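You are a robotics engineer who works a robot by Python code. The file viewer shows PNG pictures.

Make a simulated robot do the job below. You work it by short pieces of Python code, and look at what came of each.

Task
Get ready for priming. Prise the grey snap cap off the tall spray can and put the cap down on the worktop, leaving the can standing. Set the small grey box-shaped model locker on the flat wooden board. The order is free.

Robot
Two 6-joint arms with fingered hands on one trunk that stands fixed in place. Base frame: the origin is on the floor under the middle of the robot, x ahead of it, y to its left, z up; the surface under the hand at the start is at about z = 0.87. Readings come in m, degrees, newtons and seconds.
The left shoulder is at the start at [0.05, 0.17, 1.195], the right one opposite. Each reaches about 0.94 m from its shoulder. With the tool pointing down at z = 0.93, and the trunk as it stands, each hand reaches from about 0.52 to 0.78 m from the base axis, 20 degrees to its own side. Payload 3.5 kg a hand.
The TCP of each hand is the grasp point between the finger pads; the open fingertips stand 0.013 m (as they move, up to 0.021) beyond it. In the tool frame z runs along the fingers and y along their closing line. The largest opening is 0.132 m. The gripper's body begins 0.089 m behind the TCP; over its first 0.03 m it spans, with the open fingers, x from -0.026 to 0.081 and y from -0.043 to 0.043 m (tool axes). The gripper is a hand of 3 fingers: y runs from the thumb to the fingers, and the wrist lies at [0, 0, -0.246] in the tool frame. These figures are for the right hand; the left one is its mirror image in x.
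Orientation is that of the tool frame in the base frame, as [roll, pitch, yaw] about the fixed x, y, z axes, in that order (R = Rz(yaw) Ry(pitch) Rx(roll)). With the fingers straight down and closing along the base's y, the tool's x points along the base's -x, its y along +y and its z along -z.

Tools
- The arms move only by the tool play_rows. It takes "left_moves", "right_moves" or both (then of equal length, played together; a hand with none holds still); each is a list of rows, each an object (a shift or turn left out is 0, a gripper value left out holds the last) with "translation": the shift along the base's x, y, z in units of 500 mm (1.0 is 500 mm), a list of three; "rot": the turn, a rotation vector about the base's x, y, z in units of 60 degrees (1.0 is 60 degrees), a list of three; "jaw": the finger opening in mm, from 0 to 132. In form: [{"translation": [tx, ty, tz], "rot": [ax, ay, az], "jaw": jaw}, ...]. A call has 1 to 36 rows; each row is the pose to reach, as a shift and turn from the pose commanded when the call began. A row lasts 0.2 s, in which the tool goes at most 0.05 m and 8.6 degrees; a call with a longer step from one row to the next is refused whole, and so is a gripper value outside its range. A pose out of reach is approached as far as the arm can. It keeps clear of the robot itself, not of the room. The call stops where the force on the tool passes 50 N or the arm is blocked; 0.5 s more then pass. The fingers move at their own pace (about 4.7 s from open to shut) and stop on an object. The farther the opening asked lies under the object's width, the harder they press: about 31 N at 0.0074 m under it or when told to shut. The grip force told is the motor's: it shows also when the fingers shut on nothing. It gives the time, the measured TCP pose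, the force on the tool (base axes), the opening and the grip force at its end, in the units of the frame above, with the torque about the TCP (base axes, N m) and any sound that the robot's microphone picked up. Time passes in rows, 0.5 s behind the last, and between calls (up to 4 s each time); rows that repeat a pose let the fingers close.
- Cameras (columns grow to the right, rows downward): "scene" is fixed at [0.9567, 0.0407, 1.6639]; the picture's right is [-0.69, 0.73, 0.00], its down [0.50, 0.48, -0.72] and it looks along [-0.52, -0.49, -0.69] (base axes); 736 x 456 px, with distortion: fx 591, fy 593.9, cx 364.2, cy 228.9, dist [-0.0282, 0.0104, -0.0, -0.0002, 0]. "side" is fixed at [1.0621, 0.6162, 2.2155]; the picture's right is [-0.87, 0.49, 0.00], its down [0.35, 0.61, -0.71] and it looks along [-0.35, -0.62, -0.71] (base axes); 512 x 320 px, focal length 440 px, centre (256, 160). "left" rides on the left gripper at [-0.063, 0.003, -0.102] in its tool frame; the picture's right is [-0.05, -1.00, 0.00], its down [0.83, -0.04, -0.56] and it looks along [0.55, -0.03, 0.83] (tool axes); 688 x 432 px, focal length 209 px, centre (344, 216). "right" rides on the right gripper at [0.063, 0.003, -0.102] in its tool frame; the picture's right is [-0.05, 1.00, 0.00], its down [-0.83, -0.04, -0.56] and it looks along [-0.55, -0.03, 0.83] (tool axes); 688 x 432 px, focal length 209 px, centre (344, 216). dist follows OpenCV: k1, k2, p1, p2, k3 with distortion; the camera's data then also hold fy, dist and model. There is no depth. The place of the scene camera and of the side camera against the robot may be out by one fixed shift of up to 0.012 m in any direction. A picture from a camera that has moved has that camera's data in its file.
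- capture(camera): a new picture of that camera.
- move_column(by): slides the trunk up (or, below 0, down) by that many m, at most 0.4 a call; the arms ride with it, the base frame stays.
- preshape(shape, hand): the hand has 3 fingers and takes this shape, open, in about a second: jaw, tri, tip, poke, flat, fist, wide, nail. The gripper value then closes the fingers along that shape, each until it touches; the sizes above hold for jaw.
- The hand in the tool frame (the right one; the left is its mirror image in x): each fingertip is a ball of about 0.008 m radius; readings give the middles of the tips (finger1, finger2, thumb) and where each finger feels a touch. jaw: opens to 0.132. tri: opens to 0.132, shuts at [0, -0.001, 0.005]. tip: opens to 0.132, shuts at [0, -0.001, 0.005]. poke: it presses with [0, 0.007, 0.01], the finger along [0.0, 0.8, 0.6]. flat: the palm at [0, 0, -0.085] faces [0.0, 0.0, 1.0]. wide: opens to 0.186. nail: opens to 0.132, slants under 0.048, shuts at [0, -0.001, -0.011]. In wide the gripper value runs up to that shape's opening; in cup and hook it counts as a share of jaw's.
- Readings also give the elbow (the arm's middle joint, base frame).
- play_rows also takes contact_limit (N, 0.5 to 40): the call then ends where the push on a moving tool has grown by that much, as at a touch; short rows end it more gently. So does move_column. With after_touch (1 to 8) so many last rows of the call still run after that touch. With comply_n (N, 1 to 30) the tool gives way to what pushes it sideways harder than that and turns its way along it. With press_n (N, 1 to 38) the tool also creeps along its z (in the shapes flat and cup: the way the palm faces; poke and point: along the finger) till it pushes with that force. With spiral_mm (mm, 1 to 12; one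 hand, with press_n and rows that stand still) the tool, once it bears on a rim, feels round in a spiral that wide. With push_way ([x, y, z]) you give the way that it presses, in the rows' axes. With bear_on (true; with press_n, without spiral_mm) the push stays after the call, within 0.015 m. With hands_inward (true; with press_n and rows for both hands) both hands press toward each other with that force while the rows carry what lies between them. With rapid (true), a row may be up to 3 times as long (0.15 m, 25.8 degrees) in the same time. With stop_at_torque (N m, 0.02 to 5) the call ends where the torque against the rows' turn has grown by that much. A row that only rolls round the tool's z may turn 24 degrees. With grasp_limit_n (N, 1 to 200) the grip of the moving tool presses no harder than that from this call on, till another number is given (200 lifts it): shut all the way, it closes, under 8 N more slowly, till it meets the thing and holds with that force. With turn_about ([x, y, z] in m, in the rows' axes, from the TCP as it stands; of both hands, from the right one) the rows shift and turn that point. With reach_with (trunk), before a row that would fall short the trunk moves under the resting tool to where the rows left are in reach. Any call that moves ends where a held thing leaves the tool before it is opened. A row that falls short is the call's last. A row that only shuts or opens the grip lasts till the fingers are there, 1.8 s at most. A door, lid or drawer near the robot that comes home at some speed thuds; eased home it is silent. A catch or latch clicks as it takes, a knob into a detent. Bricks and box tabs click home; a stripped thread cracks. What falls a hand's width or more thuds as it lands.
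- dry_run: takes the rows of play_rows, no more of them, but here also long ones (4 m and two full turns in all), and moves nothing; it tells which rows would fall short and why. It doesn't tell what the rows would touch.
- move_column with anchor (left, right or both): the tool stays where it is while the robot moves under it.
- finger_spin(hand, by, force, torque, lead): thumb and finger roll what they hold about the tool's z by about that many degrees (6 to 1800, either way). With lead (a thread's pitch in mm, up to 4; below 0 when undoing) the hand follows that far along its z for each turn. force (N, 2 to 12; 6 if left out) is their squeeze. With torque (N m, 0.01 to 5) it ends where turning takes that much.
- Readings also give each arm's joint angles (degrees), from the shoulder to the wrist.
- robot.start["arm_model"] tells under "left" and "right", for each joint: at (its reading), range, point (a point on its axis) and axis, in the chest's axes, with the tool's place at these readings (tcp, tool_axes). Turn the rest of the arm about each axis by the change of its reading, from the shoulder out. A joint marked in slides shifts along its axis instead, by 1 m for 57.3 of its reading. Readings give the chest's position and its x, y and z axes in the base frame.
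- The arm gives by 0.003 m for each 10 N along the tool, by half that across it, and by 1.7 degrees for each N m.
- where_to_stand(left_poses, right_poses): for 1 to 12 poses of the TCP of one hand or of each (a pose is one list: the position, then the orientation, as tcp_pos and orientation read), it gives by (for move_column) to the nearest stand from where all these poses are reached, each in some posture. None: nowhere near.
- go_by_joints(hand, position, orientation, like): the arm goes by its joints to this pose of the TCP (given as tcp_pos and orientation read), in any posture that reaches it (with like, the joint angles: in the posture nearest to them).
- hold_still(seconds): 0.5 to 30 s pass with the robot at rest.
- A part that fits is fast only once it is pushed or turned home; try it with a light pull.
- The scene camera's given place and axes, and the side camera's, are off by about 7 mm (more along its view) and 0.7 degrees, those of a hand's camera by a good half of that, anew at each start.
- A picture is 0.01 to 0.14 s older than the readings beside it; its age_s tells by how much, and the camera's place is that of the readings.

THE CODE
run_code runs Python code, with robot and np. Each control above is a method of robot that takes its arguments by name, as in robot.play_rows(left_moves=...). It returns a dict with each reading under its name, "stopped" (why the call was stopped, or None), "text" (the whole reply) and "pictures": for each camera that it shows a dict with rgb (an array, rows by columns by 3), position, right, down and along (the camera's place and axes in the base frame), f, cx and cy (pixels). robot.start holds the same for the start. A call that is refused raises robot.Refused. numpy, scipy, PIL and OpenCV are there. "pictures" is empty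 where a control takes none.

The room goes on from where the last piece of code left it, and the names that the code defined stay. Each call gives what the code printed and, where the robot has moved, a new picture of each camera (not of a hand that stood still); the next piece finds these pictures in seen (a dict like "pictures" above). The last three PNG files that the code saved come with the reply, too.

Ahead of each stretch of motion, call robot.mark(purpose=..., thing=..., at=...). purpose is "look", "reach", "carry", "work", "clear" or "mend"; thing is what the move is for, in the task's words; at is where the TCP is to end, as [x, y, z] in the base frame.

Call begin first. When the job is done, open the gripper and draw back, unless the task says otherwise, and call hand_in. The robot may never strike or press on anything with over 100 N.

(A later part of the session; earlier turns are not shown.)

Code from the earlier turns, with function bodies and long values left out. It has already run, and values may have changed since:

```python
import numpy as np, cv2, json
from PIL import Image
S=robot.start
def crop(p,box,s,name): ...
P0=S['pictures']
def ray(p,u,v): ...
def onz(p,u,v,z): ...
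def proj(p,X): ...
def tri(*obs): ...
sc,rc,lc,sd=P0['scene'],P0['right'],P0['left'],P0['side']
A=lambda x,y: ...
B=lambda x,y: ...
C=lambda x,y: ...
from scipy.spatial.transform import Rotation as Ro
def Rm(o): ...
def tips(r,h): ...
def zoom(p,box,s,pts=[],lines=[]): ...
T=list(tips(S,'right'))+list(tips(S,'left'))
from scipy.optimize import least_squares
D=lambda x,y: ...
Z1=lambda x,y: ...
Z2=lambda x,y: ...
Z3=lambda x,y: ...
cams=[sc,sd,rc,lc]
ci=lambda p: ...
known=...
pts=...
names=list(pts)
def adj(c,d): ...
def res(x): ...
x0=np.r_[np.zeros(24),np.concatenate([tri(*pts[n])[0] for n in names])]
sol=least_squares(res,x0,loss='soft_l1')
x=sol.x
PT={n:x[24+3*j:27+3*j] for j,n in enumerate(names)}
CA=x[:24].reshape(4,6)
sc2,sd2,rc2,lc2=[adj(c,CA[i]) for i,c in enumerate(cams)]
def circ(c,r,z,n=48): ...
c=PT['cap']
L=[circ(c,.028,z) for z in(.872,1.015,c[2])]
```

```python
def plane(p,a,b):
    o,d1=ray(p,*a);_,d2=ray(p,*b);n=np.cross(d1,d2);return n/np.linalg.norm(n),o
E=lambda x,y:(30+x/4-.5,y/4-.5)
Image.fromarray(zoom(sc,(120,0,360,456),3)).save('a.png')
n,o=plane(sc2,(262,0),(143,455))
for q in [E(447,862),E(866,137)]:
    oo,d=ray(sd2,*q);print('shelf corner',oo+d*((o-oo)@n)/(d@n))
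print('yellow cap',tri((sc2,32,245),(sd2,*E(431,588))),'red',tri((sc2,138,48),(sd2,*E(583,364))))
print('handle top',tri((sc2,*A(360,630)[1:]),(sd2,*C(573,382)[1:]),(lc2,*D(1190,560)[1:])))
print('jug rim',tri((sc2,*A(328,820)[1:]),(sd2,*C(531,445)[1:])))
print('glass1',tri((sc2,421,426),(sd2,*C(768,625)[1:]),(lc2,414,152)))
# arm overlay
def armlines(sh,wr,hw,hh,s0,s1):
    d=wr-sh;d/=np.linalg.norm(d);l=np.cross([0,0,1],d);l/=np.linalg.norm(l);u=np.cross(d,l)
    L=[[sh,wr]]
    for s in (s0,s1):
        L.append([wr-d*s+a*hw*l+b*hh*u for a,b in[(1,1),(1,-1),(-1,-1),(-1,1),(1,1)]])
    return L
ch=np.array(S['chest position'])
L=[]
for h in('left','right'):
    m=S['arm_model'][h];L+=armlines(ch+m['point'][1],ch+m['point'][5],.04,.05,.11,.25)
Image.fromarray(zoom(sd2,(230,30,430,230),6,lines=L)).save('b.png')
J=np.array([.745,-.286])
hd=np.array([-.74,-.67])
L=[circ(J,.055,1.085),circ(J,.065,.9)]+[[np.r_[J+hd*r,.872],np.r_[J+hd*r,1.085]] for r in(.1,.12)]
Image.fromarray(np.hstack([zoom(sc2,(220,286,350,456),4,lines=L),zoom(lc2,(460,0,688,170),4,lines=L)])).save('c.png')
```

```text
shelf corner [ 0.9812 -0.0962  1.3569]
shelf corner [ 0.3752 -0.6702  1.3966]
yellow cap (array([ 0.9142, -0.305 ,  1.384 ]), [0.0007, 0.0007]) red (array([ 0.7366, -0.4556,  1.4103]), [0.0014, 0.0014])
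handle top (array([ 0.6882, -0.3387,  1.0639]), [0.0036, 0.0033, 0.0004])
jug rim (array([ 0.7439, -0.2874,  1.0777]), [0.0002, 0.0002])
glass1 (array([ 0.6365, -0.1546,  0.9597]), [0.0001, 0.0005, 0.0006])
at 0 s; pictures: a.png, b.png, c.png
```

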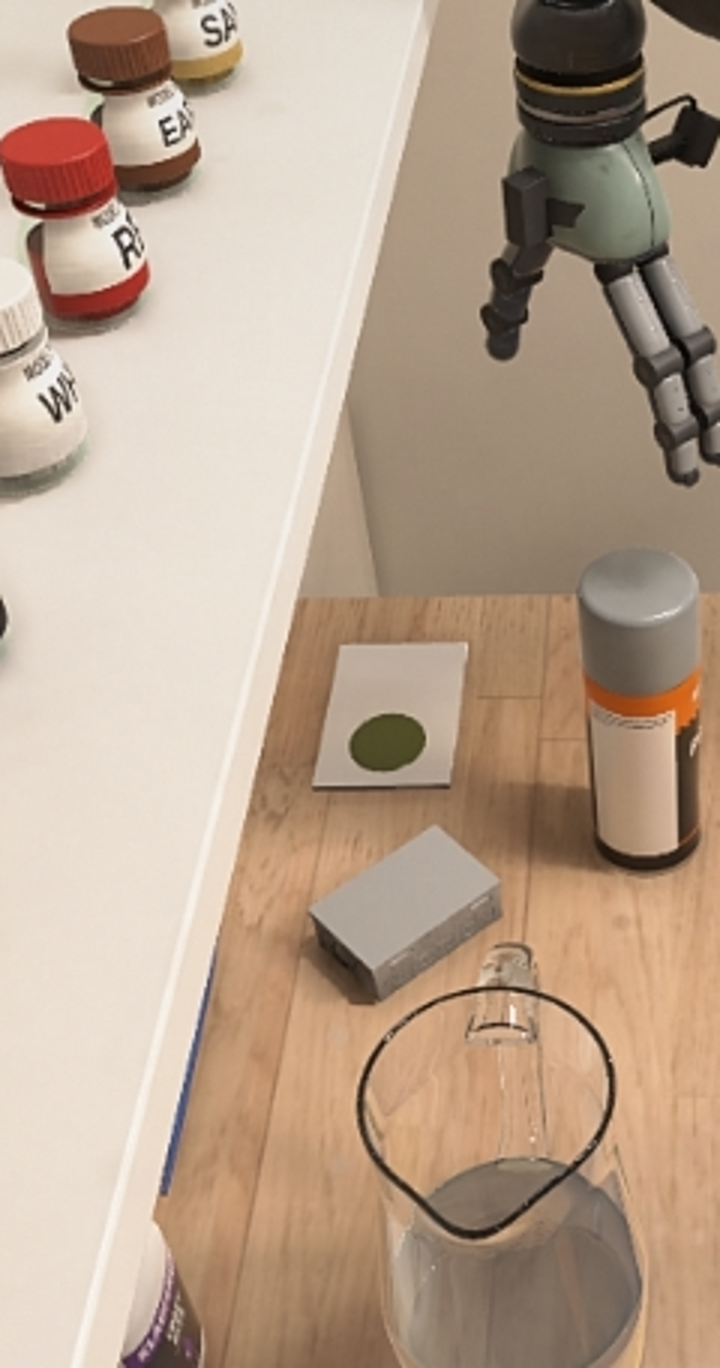

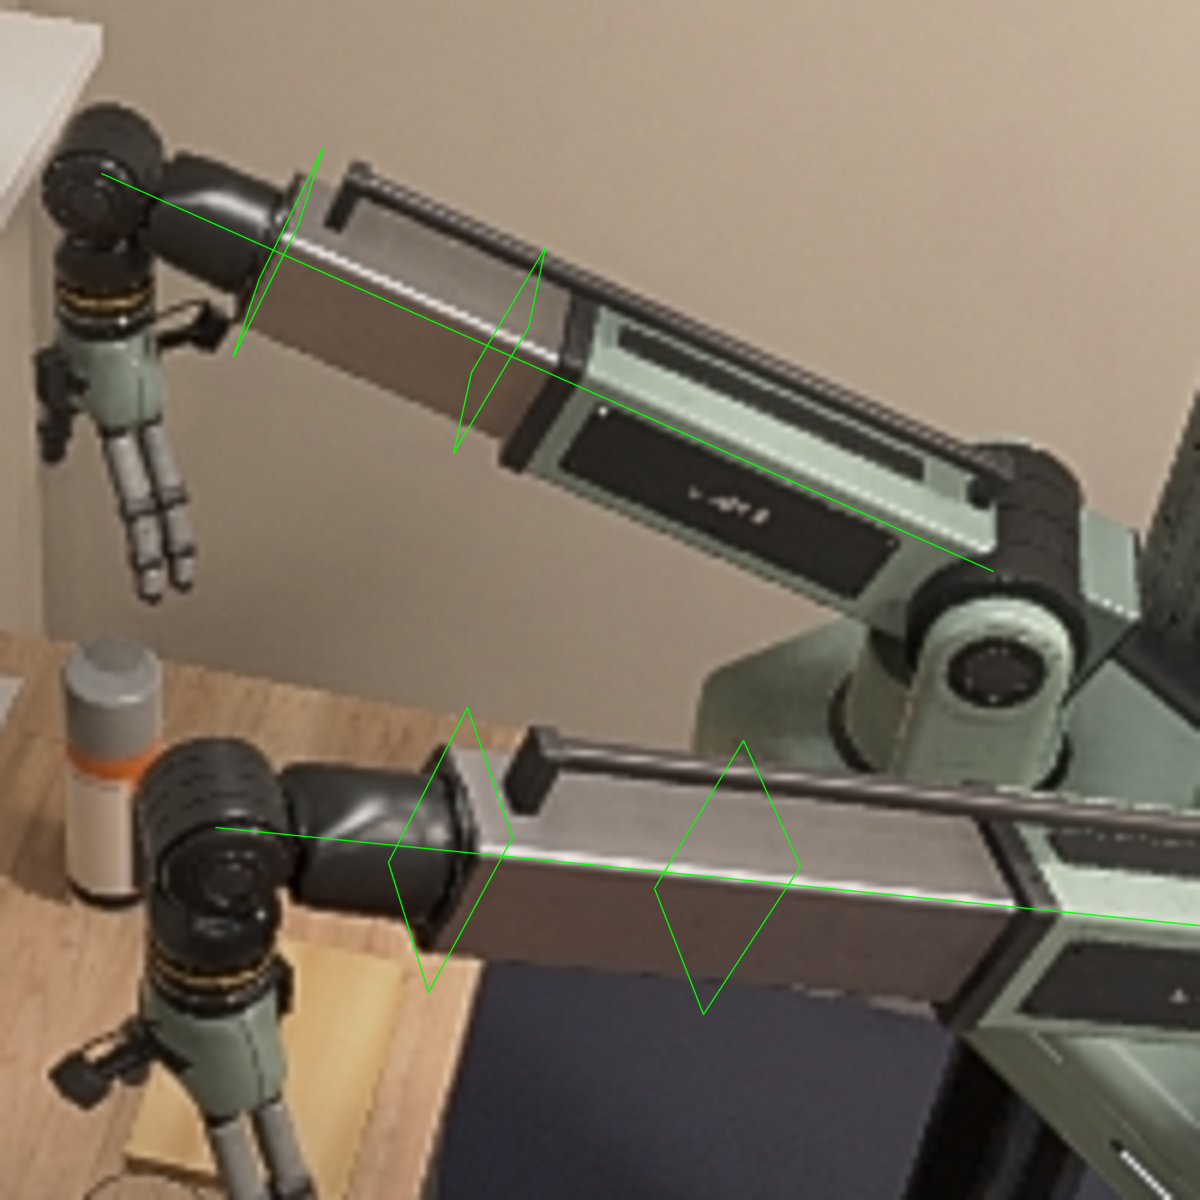

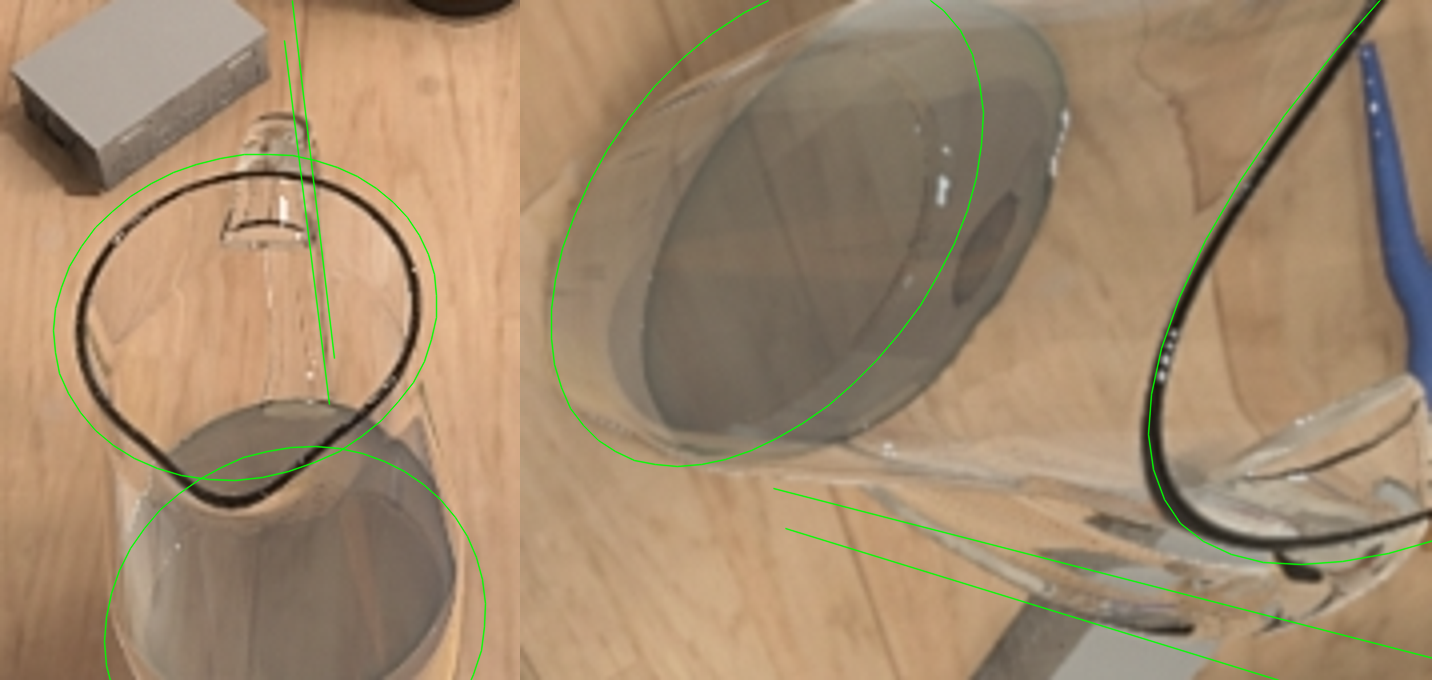

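```python
from scipy.interpolate import PchipInterpolator, CubicSpline
print([onz(sd2,*q,1.34) for q in [E(447,862),E(866,137)]],onz(sc2,262,0,1.34),onz(sc2,143,455,1.34))
R0=np.diag([-1.,1,-1])
Rz=lambda a:Ro.from_euler('z',a,degrees=True).as_matrix()
Rv=lambda ax,a:Ro.from_rotvec(np.array(ax,float)/np.linalg.norm(ax)*np.radians(a)).as_matrix()
cmd={h:(np.array(S[h+'_tcp_pos']),R0.copy()) for h in('left','right')}
def mkrows(h,poses):
    p0,Q0=cmd[h];rows=[]
    for p,Q,j in poses:
        r={'translation':((np.array(p)-p0)/.5).tolist(),'rot':(np.degrees(Ro.from_matrix(Q@Q0.T).as_rotvec())/60).tolist()}
        if j is not None:r['jaw']=float(j)
        rows.append(r)
    return rows
def steps(h,poses):
    ps=[cmd[h]]+[(np.array(p),Q) for p,Q,_ in poses]
    return max(np.linalg.norm(a[0]-b[0]) for a,b in zip(ps,ps[1:])),max(np.degrees(Ro.from_matrix(a[1]@b[1].T).magnitude()) for a,b in zip(ps,ps[1:]))
def play(left=None,right=None,dry=False,**kw):
    global last
    a={}
    for h,ps in(('left',left),('right',right)):
        if ps: a[h+'_moves']=mkrows(h,ps);print(h,'max step',steps(h,ps))
    if dry:
        r=robot.dry_run(**a);print(r['text']);return r
    r=robot.play_rows(**a,**kw);print(r['text']);last=r
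    for h,ps in(('left',left),('right',right)):
        if ps: cmd[h]=(np.array(ps[-1][0],float),ps[-1][1]) if not r['stopped'] else (np.array(r[h+'_tcp_pos']),Rm(r[h+'_orientation']))
    return r
ease=lambda n:[(1-np.cos(np.pi*(i+1)/n))/2 for i in range(n)]
CAN=np.array([.479,-.4745]);SHL=np.array([.05,.169])
def azim(p):return np.degrees(np.arctan2(p[1]-SHL[1],p[0]-SHL[0]))
def Rleft(az,pitch,roll=0): return Rz(az)@Rv([0,1,0],-(90-pitch))@Rz(roll)@R0
AZ=azim(CAN);RL=Rleft(AZ,25);print(AZ,RL)
GL=np.r_[CAN,.948]+.004*RL[:,2]
PL=GL-.085*RL[:,2]
p0=cmd['left'][0];a0=azim(p0);ctrl=PL-.12*RL[:,2]
Lp=[];Rp=[];q0=cmd['right'][0];PR=np.r_[CAN,1.105]
for s in ease(18):
    p=(1-s)**2*p0+2*s*(1-s)*ctrl+s*s*PL
    Lp.append((p,Rleft(azim(p),90-65*s,-a0*(1-s)),132-32*s))
    Rp.append((q0+(PR-q0)*s,Rz(AZ*s)@R0,132-37*s))
play(Lp,Rp,dry=True)
play(Lp+[(GL,RL,100)],Rp+[(np.r_[CAN,1.04],Rz(AZ)@R0,95)],dry=True)
for (p,Q,j) in Lp[::2]:print(p,p-.246*Q[:,2])
```

```text
[array([ 0.9796, -0.1102,  1.34  ]), array([ 0.3278, -0.759 ,  1.34  ])] [ 0.4827 -0.5944  1.34  ] [ 0.9368 -0.1487  1.34  ]
-56.309932474020215 [[-0.2344  0.8321  0.5027]
 [ 0.3516  0.5547 -0.7541]
 [-0.9063  0.     -0.4226]]
left max step (np.float64(0.04662245527670752), np.float64(7.869879198290877))
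right max step (np.float64(0.006415742069584942), np.float64(4.889058579330757))
every row is in reach
left fingertips at the last pose, as now bent (base frame): [[0.505, -0.378, 0.992], [0.499, -0.37, 0.971], [0.377, -0.456, 0.982]]
right fingertips at the last pose, as now bent (base frame): [[0.534, -0.423, 1.102], [0.547, -0.442, 1.102], [0.417, -0.515, 1.103]]
left max step (np.float64(0.08500000000000003), np.float64(7.869879198290877))
right max step (np.float64(0.06499999999999995), np.float64(4.889058579330757))
every row is in reach
left fingertips at the last pose, as now bent (base frame): [[0.547, -0.442, 0.957], [0.542, -0.434, 0.935], [0.42, -0.52, 0.946]]
right fingertips at the last pose, as now bent (base frame): [[0.534, -0.423, 1.037], [0.547, -0.442, 1.037], [0.417, -0.515, 1.038]]
[ 0.6501 -0.0614  1.1436] [ 0.6481 -0.0607  1.3896]
[ 0.6188 -0.0922  1.1305] [ 0.6018 -0.0844  1.3758]
[ 0.5663 -0.1467  1.1071] [ 0.5241 -0.1208  1.3481]
[ 0.5089 -0.2132  1.078 ] [ 0.44   -0.1558  1.3071]
[ 0.4621 -0.2792  1.0484] [ 0.3727 -0.1819  1.2558]
[ 0.435  -0.3349  1.0223] [ 0.332  -0.2001  1.2004]
[ 0.4275 -0.3755  1.0023] [ 0.315  -0.2132  1.149 ]
[ 0.4317 -0.4005  0.9893] [ 0.3123 -0.2224  1.1099]
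[ 0.4374 -0.412   0.983 ] [ 0.3142 -0.2273  1.0889]
at 0 s; pictures: scene, side
```

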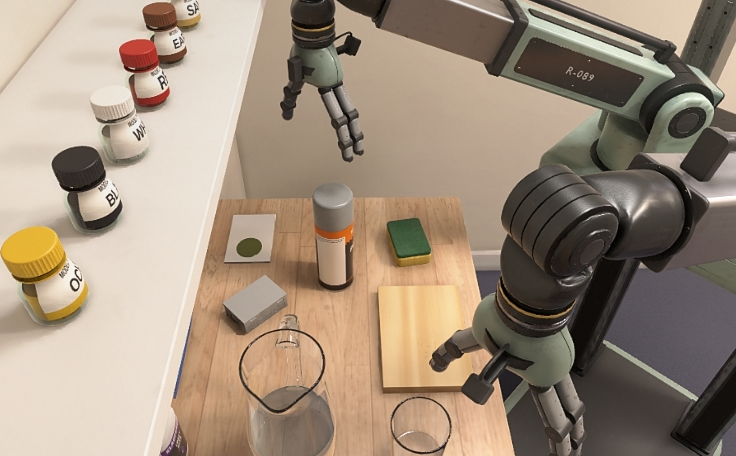

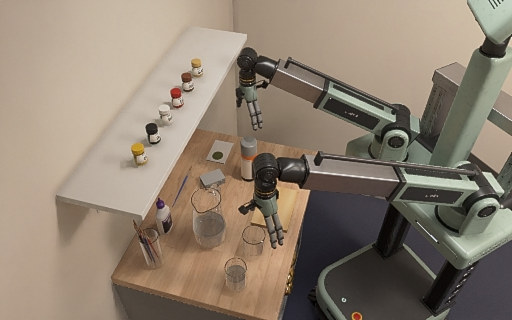

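```python
robot.mark(purpose='reach',thing='tall spray can and its grey snap cap',at=PL.tolist())
r=play(Lp,Rp)
```

```text
left max step (np.float64(0.04662245527670752), np.float64(7.869879198290877))
right max step (np.float64(0.006415742069584942), np.float64(4.889058579330757))
time_s: 4.8
left_tcp_pos: [0.4368, -0.4108, 0.9844]
left_orientation: [179.9, 64.9, 123.6]
left_force: [0.7, -0.6, 0.0]
left_moment: [0.01, -0.01, 0.03]
left_grip_width: 0.0985
left_grip_force: 0.0
left_shape: jaw
left_fingertips: [[-0.0119, 0.0578, 0.0042], [0.0116, 0.0583, 0.0048], [0.0001, -0.0595, 0.0042]]
left_joint angles: [-56.3, 77.4, 0.0, 3.8, 0.1, -12.4, 89.9]
left_elbow: [0.2573, -0.1451, 1.1104]
right_tcp_pos: [0.4791, -0.4746, 1.1063]
right_orientation: [179.8, -0.2, 123.7]
right_force: [-0.2, -1.0, -0.5]
right_moment: [-0.02, 0.03, 0.01]
right_grip_width: 0.0916
right_grip_force: 0.1
right_shape: jaw
right_fingertips: [[0.0117, 0.0547, 0.0052], [-0.012, 0.055, 0.0056], [0.0002, -0.0577, 0.0041]]
right_joint angles: [35.3, 106.8, 0.0, 7.4, 0.2, -106.9, -69.0]
right_elbow: [0.4014, -0.4182, 1.3256]
left joints allow a turn about the tool's z of: [260.0, -80.0]
right joints allow a turn about the tool's z of: [240.0, -100.0]
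trunk travel left (down, up): [-0.68, 0.03]
chest position: [-0.0001, -0.0015, 1.1947]
chest axes: [[1.0, 0.0, 0.0002], [0.0, 1.0, 0.0008], [-0.0002, -0.0008, 1.0]]
at 5 s; pictures: scene, right, left, side
```

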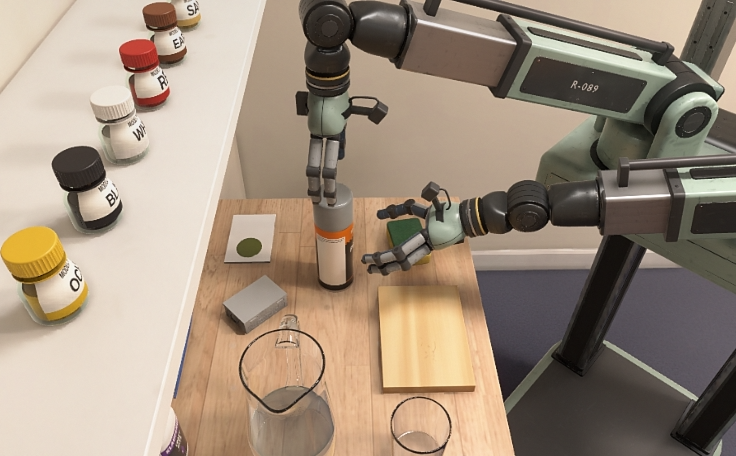

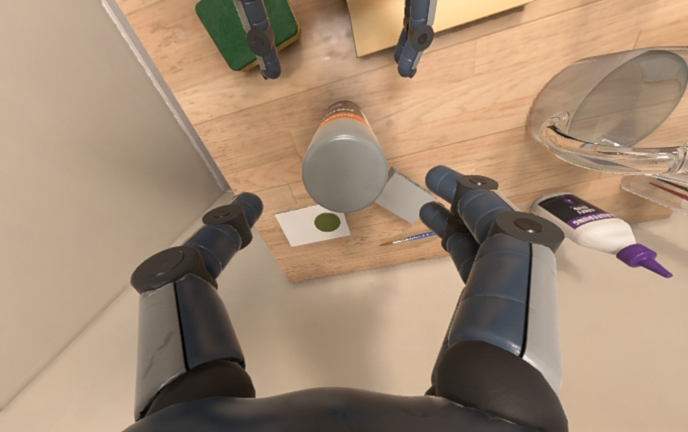

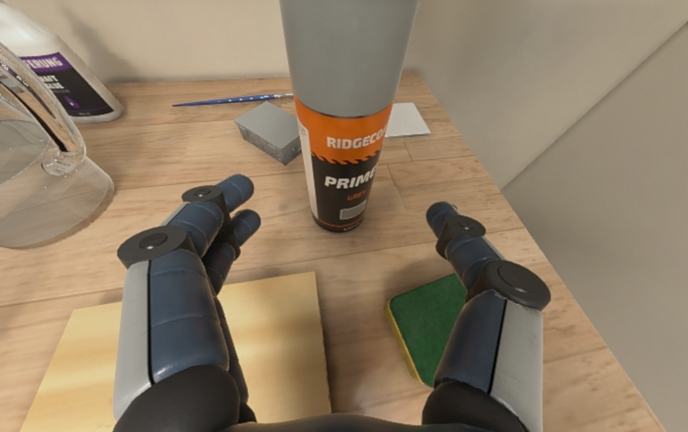

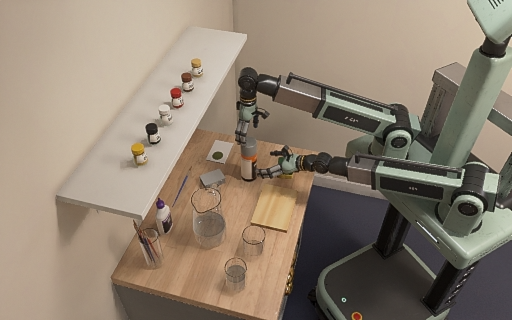

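```python
def hand(p,h):
    i=2 if h=='right' else 3;c0=cams[i]
    M=lambda c:np.array([c['right'],c['down'],c['along']]).T
    Q=M(p)@M(c0).T
    return adj(p,np.r_[Q@CA[i,:3],Q@CA[i,3:]])
P1=dict(seen)
L=[circ(CAN,.0315,z) for z in(.872,1.015,1.064)]+[[PT[k] for k in('l1','l2','l3','l4','l1')]]
Image.fromarray(zoom(hand(P1['right'],'right'),(220,40,470,250),5,pts=list(tips(r,'right'))+list(tips(r,'left')),lines=L)).save('a.png')
Image.fromarray(zoom(hand(P1['left'],'left'),(210,0,470,250),4,pts=list(tips(r,'left')),lines=L)).save('b.png')
Image.fromarray(zoom(sc2,(280,70,500,300),5,pts=list(tips(r,'right'))+list(tips(r,'left')))).save('c.png')
```

```text
at 5 s; pictures: a.png, b.png, c.png
```

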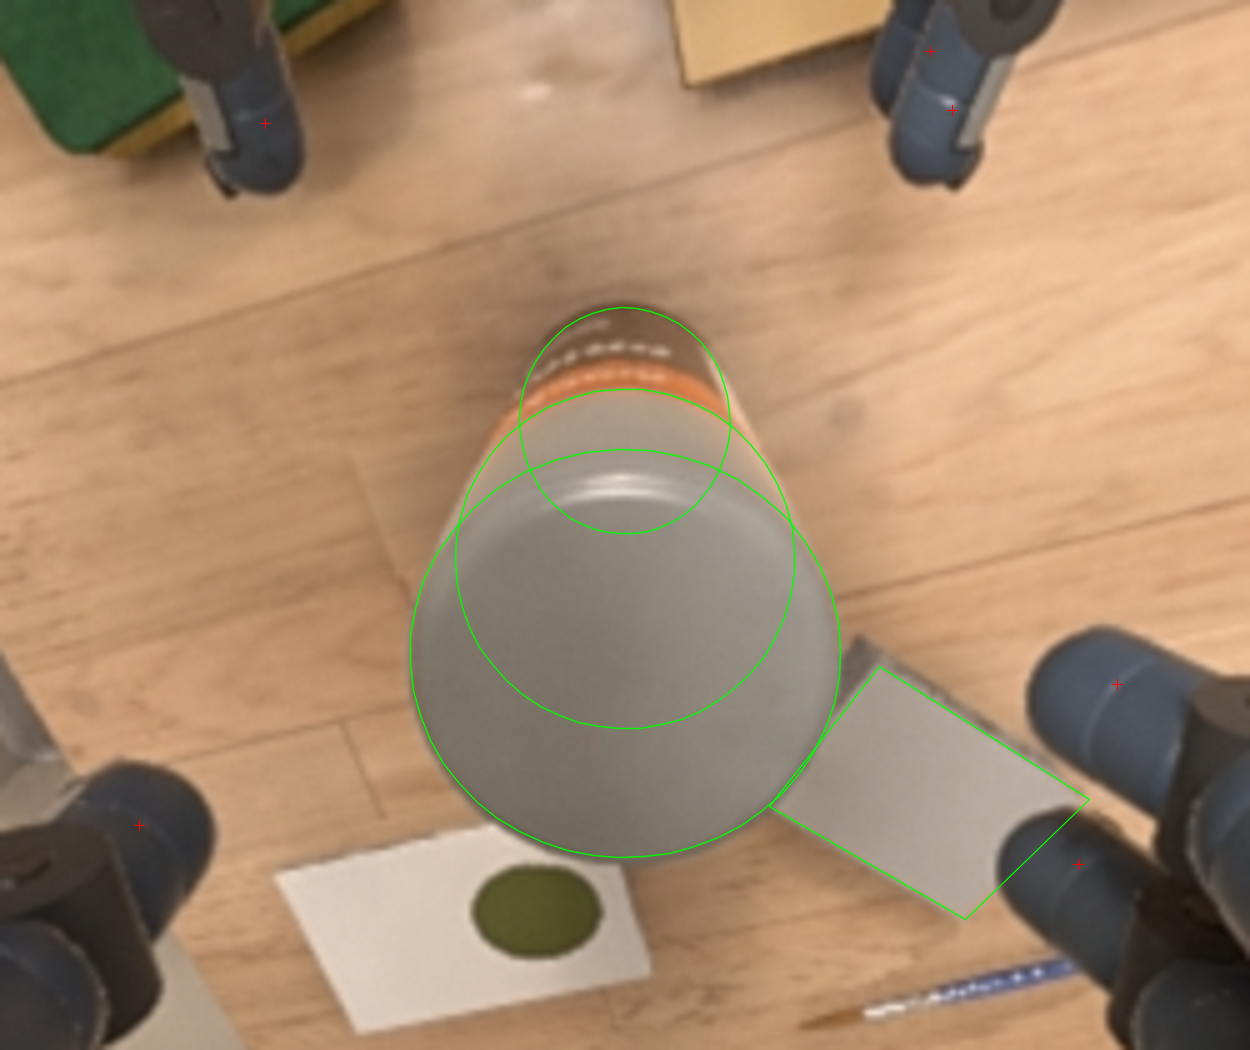

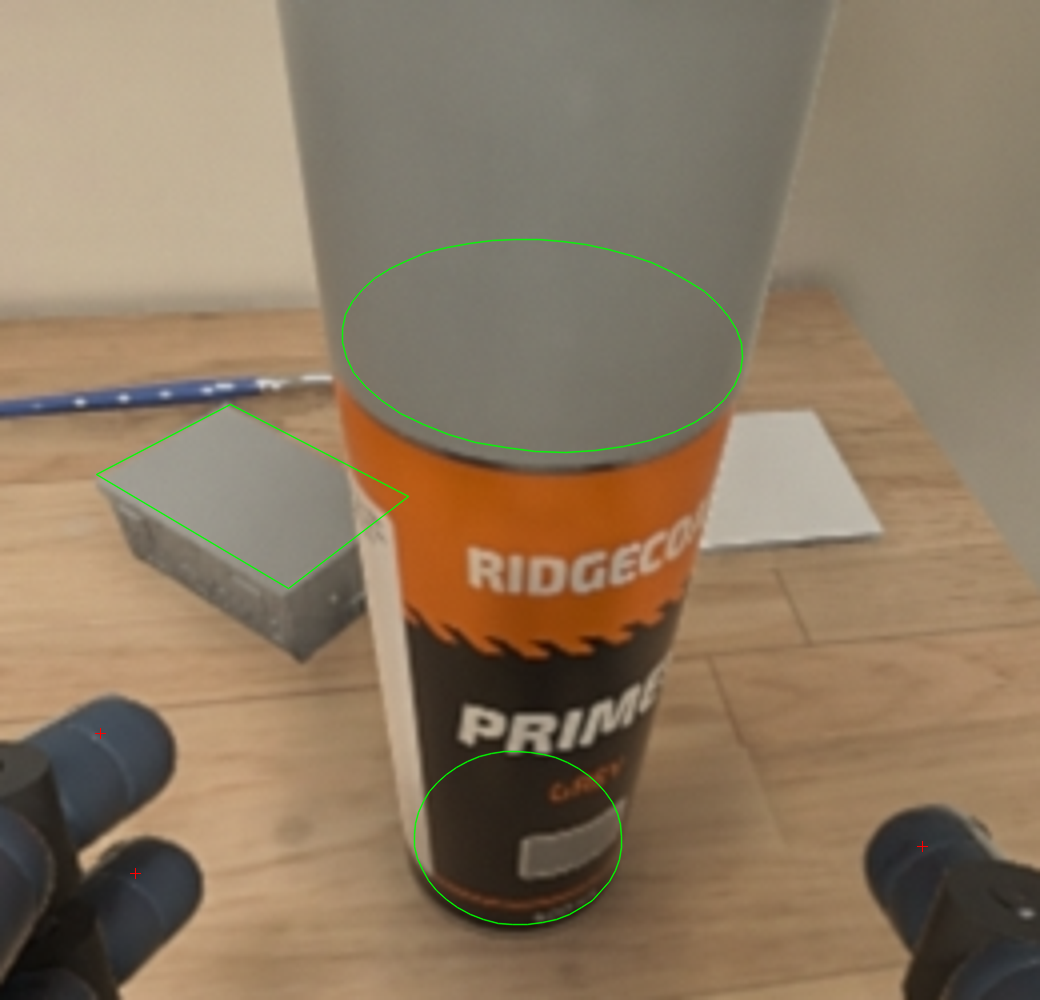

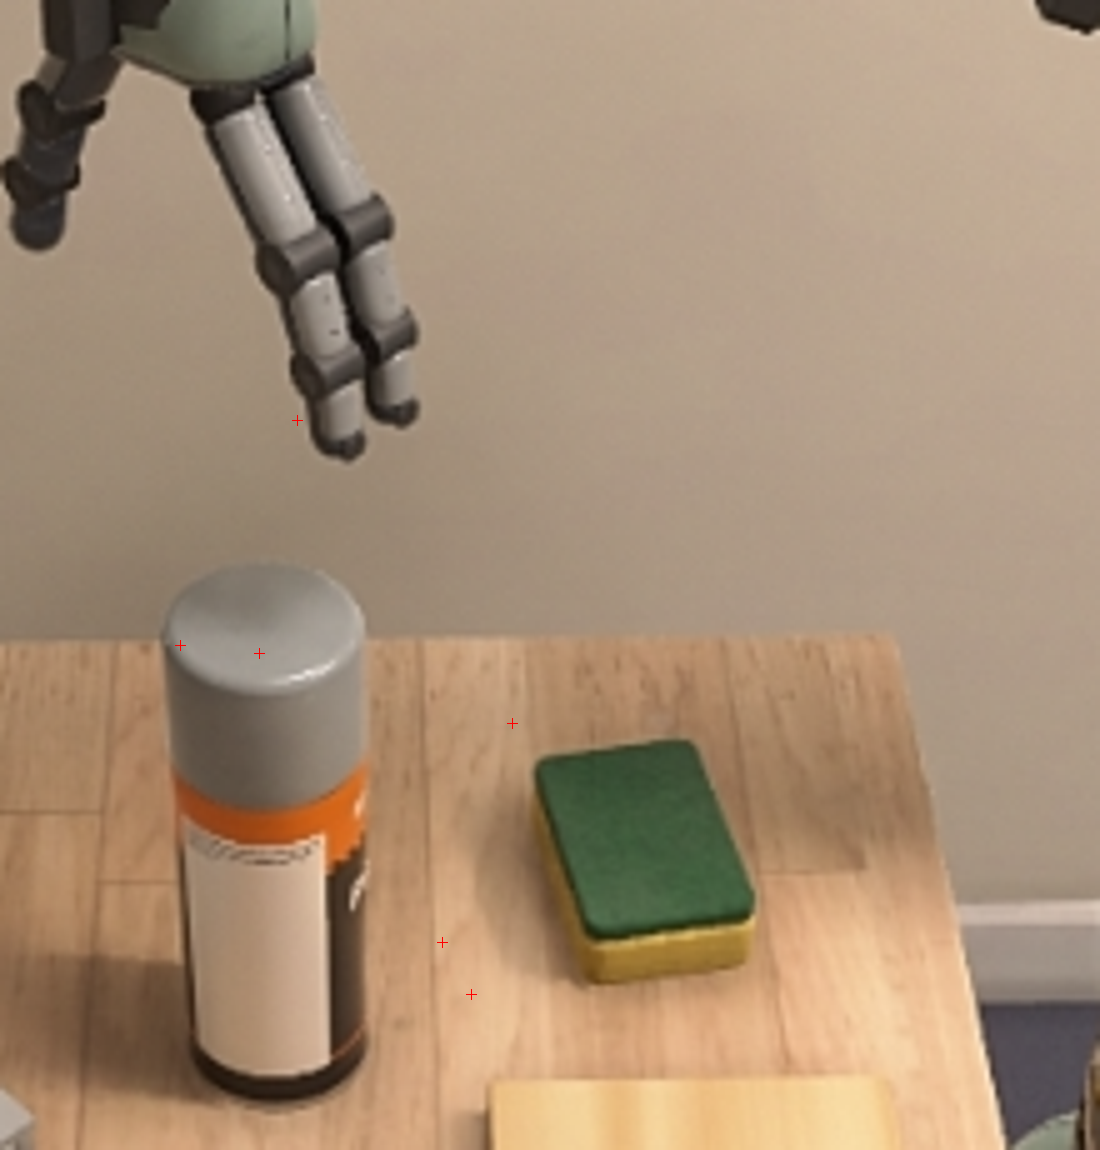

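```python
GL=np.r_[CAN,.948]-.003*RL[:,2];RR=Rz(AZ)@R0;GR=np.r_[CAN,1.038]
Lp=[(PL+(GL-PL)*s,RL,100-16*s) for s in ease(6)]+[(GL,RL,0)]
Rp=[(PR+(GR-PR)*s,RR,95-10*s) for s in ease(6)]+[(GR,RR,0)]
robot.mark(purpose='reach',thing='tall spray can and its grey snap cap',at=GR.tolist())
r=play(Lp,Rp)
```

```text
left max step (np.float64(0.019500000000000045), np.float64(0.0))
right max step (np.float64(0.016750000000000043), np.float64(0.0))
time_s: 8.4
left_tcp_pos: [0.4764, -0.4717, 0.9509]
left_orientation: [179.8, 64.9, 123.5]
left_force: [-1.6, -1.6, 0.5]
left_moment: [0.06, -0.05, 0.06]
left_grip_width: 0.0582
left_grip_force: 31.0
left_shape: jaw
left_fingertips: [[-0.0116, 0.0379, 0.0049], [0.0122, 0.0368, 0.0048], [-0.0001, -0.038, 0.0031]]
left_touch: [[-0.0106, 0.0314, 0.0038], [0.011, 0.0317, 0.0053], [0.0002, -0.0334, 0.0045]]
left_joint angles: [-56.3, 75.7, 0.0, 8.3, 0.1, -10.7, 89.8]
left_elbow: [0.2978, -0.2043, 1.0815]
right_tcp_pos: [0.4787, -0.4722, 1.0405]
right_orientation: [179.8, -0.2, 123.7]
right_force: [1.4, 1.6, -0.6]
right_moment: [0.07, -0.06, -0.05]
right_grip_width: 0.0563
right_grip_force: 31.2
right_shape: jaw
right_fingertips: [[0.0122, 0.0329, 0.0053], [-0.0123, 0.035, 0.0043], [0.0, -0.0401, 0.0042]]
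right_touch: [[0.0104, 0.0275, 0.005], [-0.0105, 0.0298, 0.0054], [-0.0002, -0.0342, 0.0038]]
right_joint angles: [35.2, 99.9, 0.0, 6.4, 0.3, -100.0, -68.8]
right_elbow: [0.3967, -0.4135, 1.2678]
left joints allow a turn about the tool's z of: [260.0, -80.0]
right joints allow a turn about the tool's z of: [240.0, -100.0]
trunk travel left (down, up): [-0.68, 0.03]
chest position: [0.0, -0.0017, 1.1947]
chest axes: [[1.0, 0.0, 0.0001], [0.0, 1.0, 0.001], [-0.0001, -0.001, 1.0]]
at 8 s; pictures: scene, right, left, side
```

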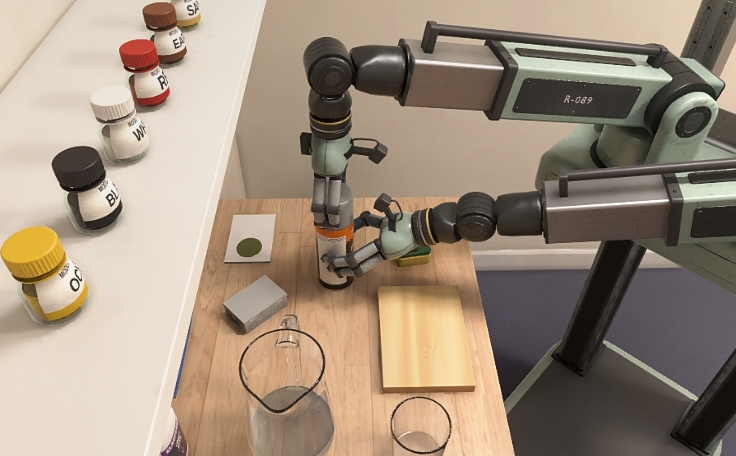

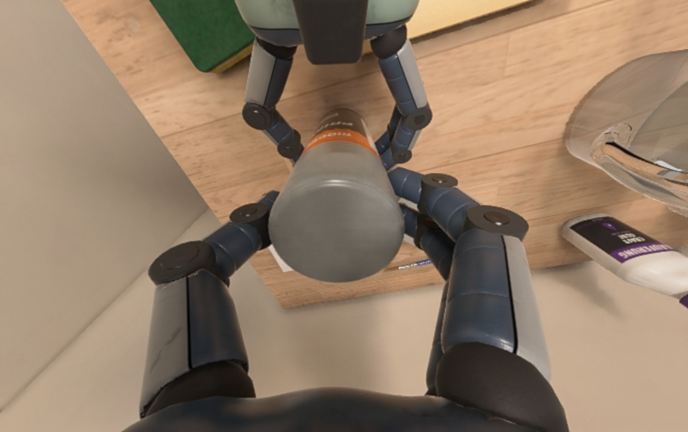

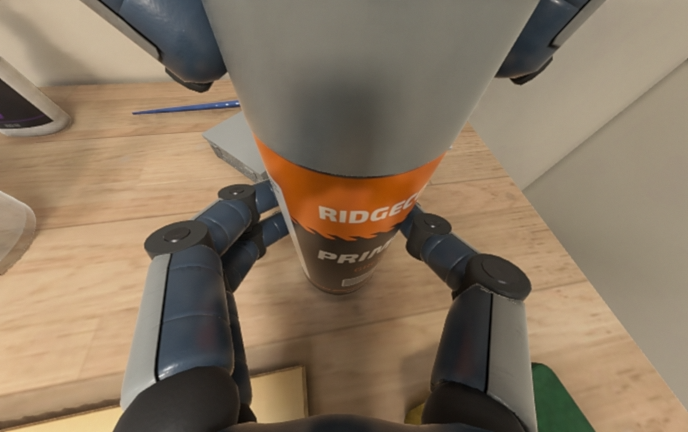

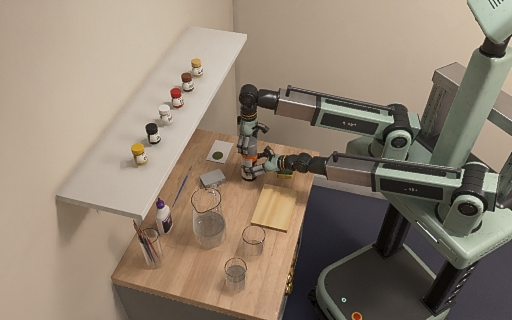

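```python
piv=np.r_[CAN,1.015]-.0315*RR[:,1];ax=-RR[:,0]
def prise(a,dz):
    Q=Rv(ax,a);return (piv+Q@(GR-piv)+[0,0,dz],Q@RR,None)
Rp=[prise(5*s,.014*s) for s in np.linspace(0,1,9)[1:]]
robot.mark(purpose='work',thing='grey snap cap',at=Rp[-1][0].tolist())
r=play(right=Rp)
```

```text
right max step (np.float64(0.002107448997434988), np.float64(0.625000000000001))
time_s: 10.5
left_tcp_pos: [0.4776, -0.471, 0.9494]
left_orientation: [-179.9, 65.0, 123.7]
left_force: [1.9, 0.2, -0.2]
left_moment: [0.03, 0.03, 0.0]
left_grip_width: 0.0581
left_grip_force: 31.0
left_shape: jaw
left_fingertips: [[-0.0116, 0.0379, 0.0049], [0.012, 0.0373, 0.0052], [-0.0001, -0.038, 0.0031]]
left_touch: [[-0.0106, 0.0317, 0.0043], [0.011, 0.0332, 0.0055], [0.0001, -0.0315, 0.0037]]
left_joint angles: [-56.2, 75.7, 0.0, 8.2, 0.7, -10.7, 89.4]
left_elbow: [0.3004, -0.203, 1.0813]
right_tcp_pos: [0.4764, -0.4735, 1.0575]
right_orientation: [175.2, 0.1, 123.6]
right_force: [0.8, 0.4, -0.1]
right_moment: [-0.02, -0.04, 0.01]
right_grip_width: 0.0561
right_grip_force: 30.7
right_shape: jaw
right_fingertips: [[0.0122, 0.0329, 0.0053], [-0.0124, 0.0332, 0.0051], [0.0, -0.0401, 0.0042]]
right_touch: [[0.0105, 0.0283, 0.0052], [-0.0101, 0.0307, 0.0049], [0.0, -0.0355, 0.0036]]
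right_joint angles: [37.5, 101.9, 0.0, 6.2, 4.6, -100.3, -70.2]
right_elbow: [0.3825, -0.4219, 1.2834]
right joints allow a turn about the tool's z of: [240.0, -100.0]
trunk travel left (down, up): [-0.68, 0.03]
chest position: [0.0001, -0.0015, 1.1947]
chest axes: [[1.0, 0.0, 0.0], [0.0, 1.0, 0.0009], [0.0, -0.0009, 1.0]]
heard: pop
at 10 s; pictures: scene, right, side
```

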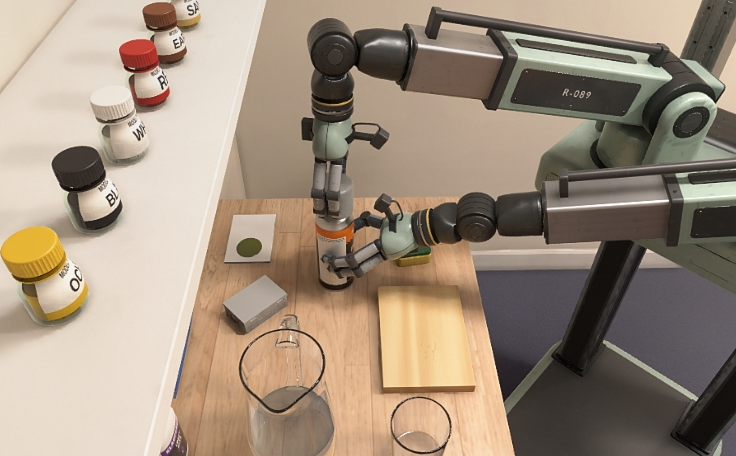

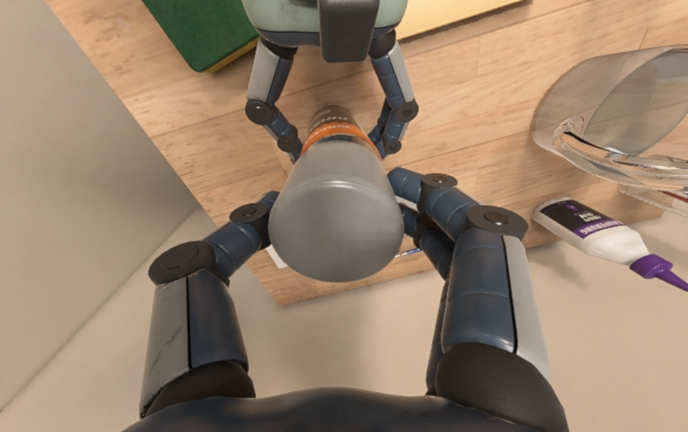

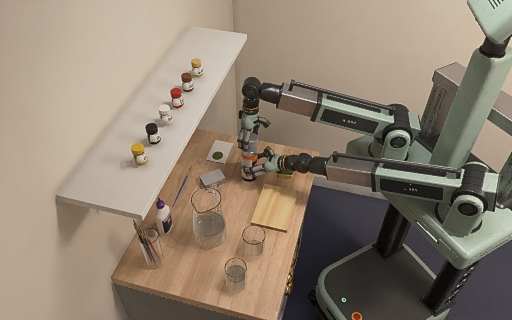

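```python
c=robot.capture(camera='left');pl=c['pictures']['left']
Image.fromarray(zoom(pl,(120,0,580,320),2)).save('a.png')
Image.fromarray(zoom(adj(seen['scene'],CA[0]),(280,150,430,300),6,lines=[circ(CAN,.0315,.872)])).save('b.png')
```

```text
at 10 s; pictures: a.png, b.png
```

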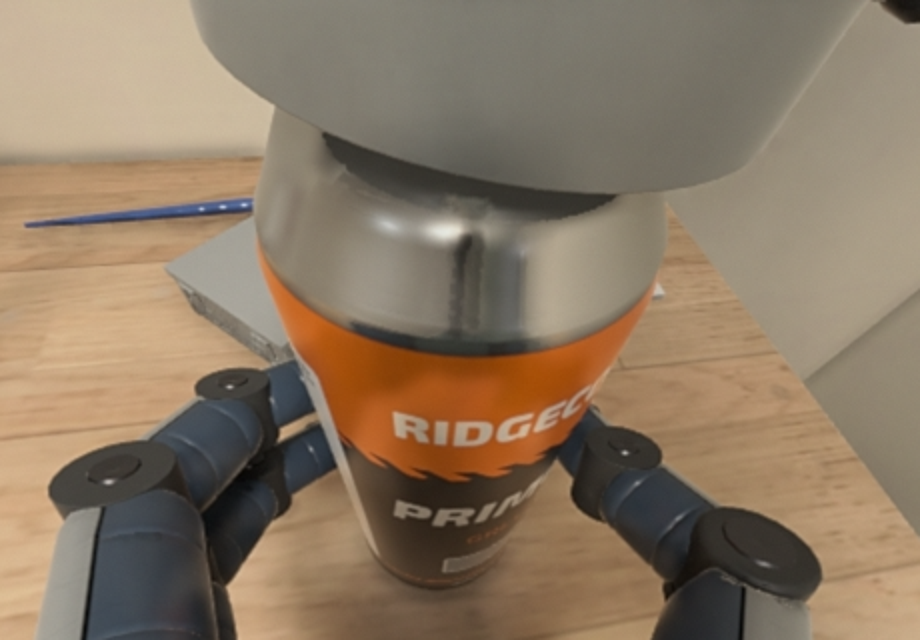

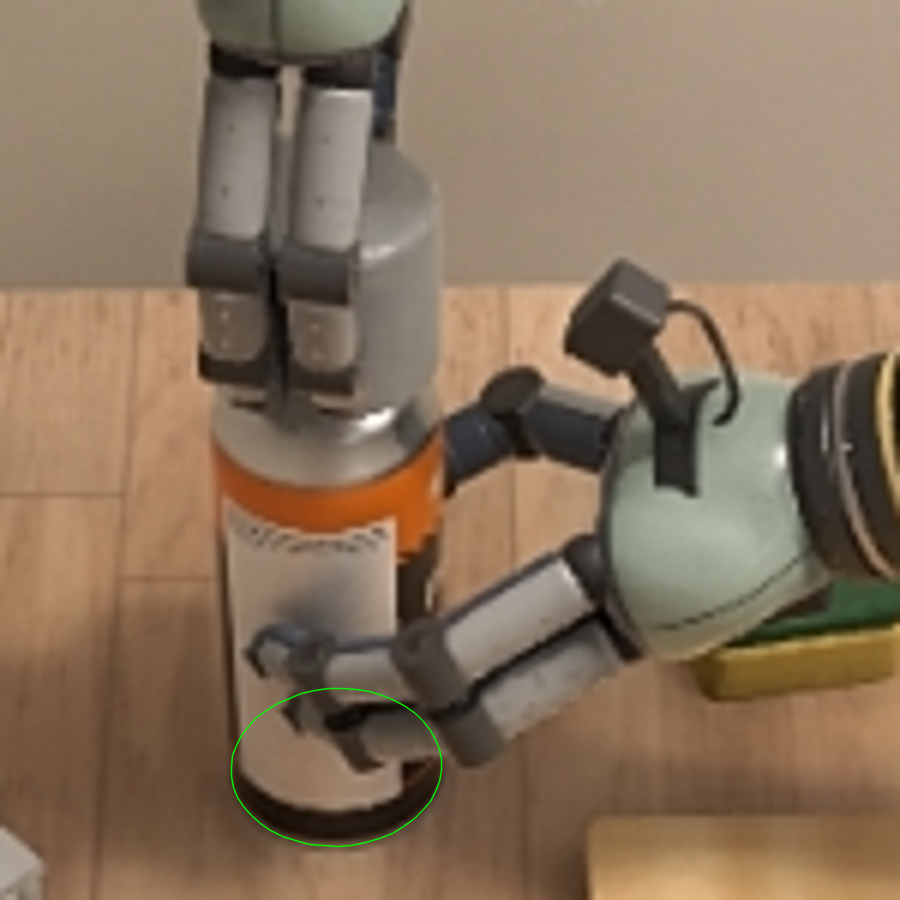

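```python
pa=cmd['right'][0];UP=np.r_[CAN,1.105]
Rp=[(pa+(UP-pa)*s,Rv(ax,5*(1-s))@RR,None) for s in ease(5)]
Lp=[(GL,RL,j) for j in(0,0,62,76,92)]
robot.mark(purpose='carry',thing='grey snap cap',at=UP.tolist())
r=play(Lp,Rp)
assert not r['stopped']
CP=np.array([.395,-.575])
def sm(t): t=np.clip(t,0,1);return t*t*(3-2*t)
n=16;Lp=[];Rp=[]
r0=np.linalg.norm(PL[:2]-SHL)
for i in range(1,n+1):
    t=i/n
    a=sm(t/.4);b=sm((t-.25)/.75)
    az=AZ+(-20-AZ)*b;rad=r0+(.61-r0)*b
    p=np.r_[SHL+rad*np.array([np.cos(np.radians(az)),np.sin(np.radians(az))]),PL[2]+(1.09-PL[2])*sm((t-.25)/.6)]+(GL-PL)*(1-a)
    Lp.append((p,Rleft(az,25+20*b),None))
    h=sm(t/.55);v=sm((t-.35)/.65)
    Rp.append((np.r_[CAN+(CP-CAN)*h,1.105+(.908-1.105)*v],Rz(AZ*(1-sm(t/.85)))@R0,None))
play(Lp,Rp,dry=True)
for a,b in zip(Lp,Rp):print(a[0],b[0])
```

```text
left max step (np.float64(0.0), np.float64(0.0))
right max step (np.float64(0.01557041526412136), np.float64(1.5450849718747375))
time_s: 12.0
left_tcp_pos: [0.4774, -0.471, 0.9493]
left_orientation: [-180.0, 65.0, 123.6]
left_force: [-0.2, -0.4, -0.2]
left_moment: [-0.01, 0.01, -0.01]
left_grip_width: 0.0877
left_grip_force: 0.1
left_shape: jaw
left_fingertips: [[-0.013, 0.0536, 0.005], [0.0118, 0.0539, 0.0052], [0.0007, -0.0552, 0.0041]]
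left_joint angles: [-56.2, 75.7, 0.0, 8.2, 0.5, -10.7, 89.5]
left_elbow: [0.3004, -0.203, 1.0813]
right_tcp_pos: [0.4788, -0.4739, 1.1088]
right_orientation: [-180.0, 0.1, 123.6]
right_force: [0.0, 0.3, -0.1]
right_moment: [-0.01, 0.01, 0.0]
right_grip_width: 0.0561
right_grip_force: 31.4
right_shape: jaw
right_fingertips: [[0.0122, 0.0329, 0.0053], [-0.0124, 0.0332, 0.0051], [0.0, -0.0401, 0.0042]]
right_touch: [[0.0104, 0.0272, 0.0046], [-0.0101, 0.0296, 0.0047], [0.0, -0.0346, 0.0044]]
right_joint angles: [35.1, 107.0, 0.0, 7.4, -0.2, -106.9, -68.8]
right_elbow: [0.3999, -0.4183, 1.3249]
left joints allow a turn about the tool's z of: [260.0, -80.0]
right joints allow a turn about the tool's z of: [240.0, -100.0]
trunk travel left (down, up): [-0.68, 0.03]
chest position: [0.0, -0.0016, 1.1947]
chest axes: [[1.0, 0.0, 0.0001], [0.0, 1.0, 0.0009], [-0.0001, -0.0009, 1.0]]
left max step (np.float64(0.05549646949988786), np.float64(5.133429856081794))
right max step (np.float64(0.0282313239644969), np.float64(6.187373317529386))
every row is in reach
left fingertips at the last pose, as now bent (base frame): [[0.652, 0.009, 1.096], [0.636, 0.015, 1.079], [0.606, -0.09, 1.089]]
right fingertips at the last pose, as now bent (base frame): [[0.383, -0.541, 0.905], [0.407, -0.54, 0.905], [0.395, -0.614, 0.906]]
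[ 0.4749 -0.4684  0.9514] [ 0.476  -0.4781  1.105 ]
[ 0.4684 -0.4586  0.9569] [ 0.468  -0.4877  1.105 ]
[ 0.4597 -0.4456  0.9642] [ 0.4564 -0.5016  1.105 ]
[ 0.4507 -0.432   0.9718] [ 0.4427 -0.5179  1.105 ]
[ 0.4493 -0.4143  0.9815] [ 0.4285 -0.535   1.105 ]
[ 0.4617 -0.3899  0.9939] [ 0.4151 -0.551   1.1041]
[ 0.485  -0.3613  1.0072] [ 0.4041 -0.5641  1.0953]
[ 0.5124 -0.325   1.0228] [ 0.397  -0.5727  1.0784]
[ 0.5399 -0.2823  1.0395] [ 0.395  -0.575   1.0556]
[ 0.565  -0.2356  1.0559] [ 0.395  -0.575   1.0291]
[ 0.5859 -0.1878  1.0706] [ 0.395  -0.575   1.0008]
[ 0.6017 -0.142   1.082 ] [ 0.395 -0.575  0.973]
[ 0.6125 -0.1014  1.0888] [ 0.395  -0.575   0.9477]
[ 0.6189 -0.0689  1.09  ] [ 0.395  -0.575   0.9271]
[ 0.6222 -0.0474  1.09  ] [ 0.395  -0.575   0.9131]
[ 0.6232 -0.0396  1.09  ] [ 0.395 -0.575  0.908]
at 12 s; pictures: scene, right, left, side
```

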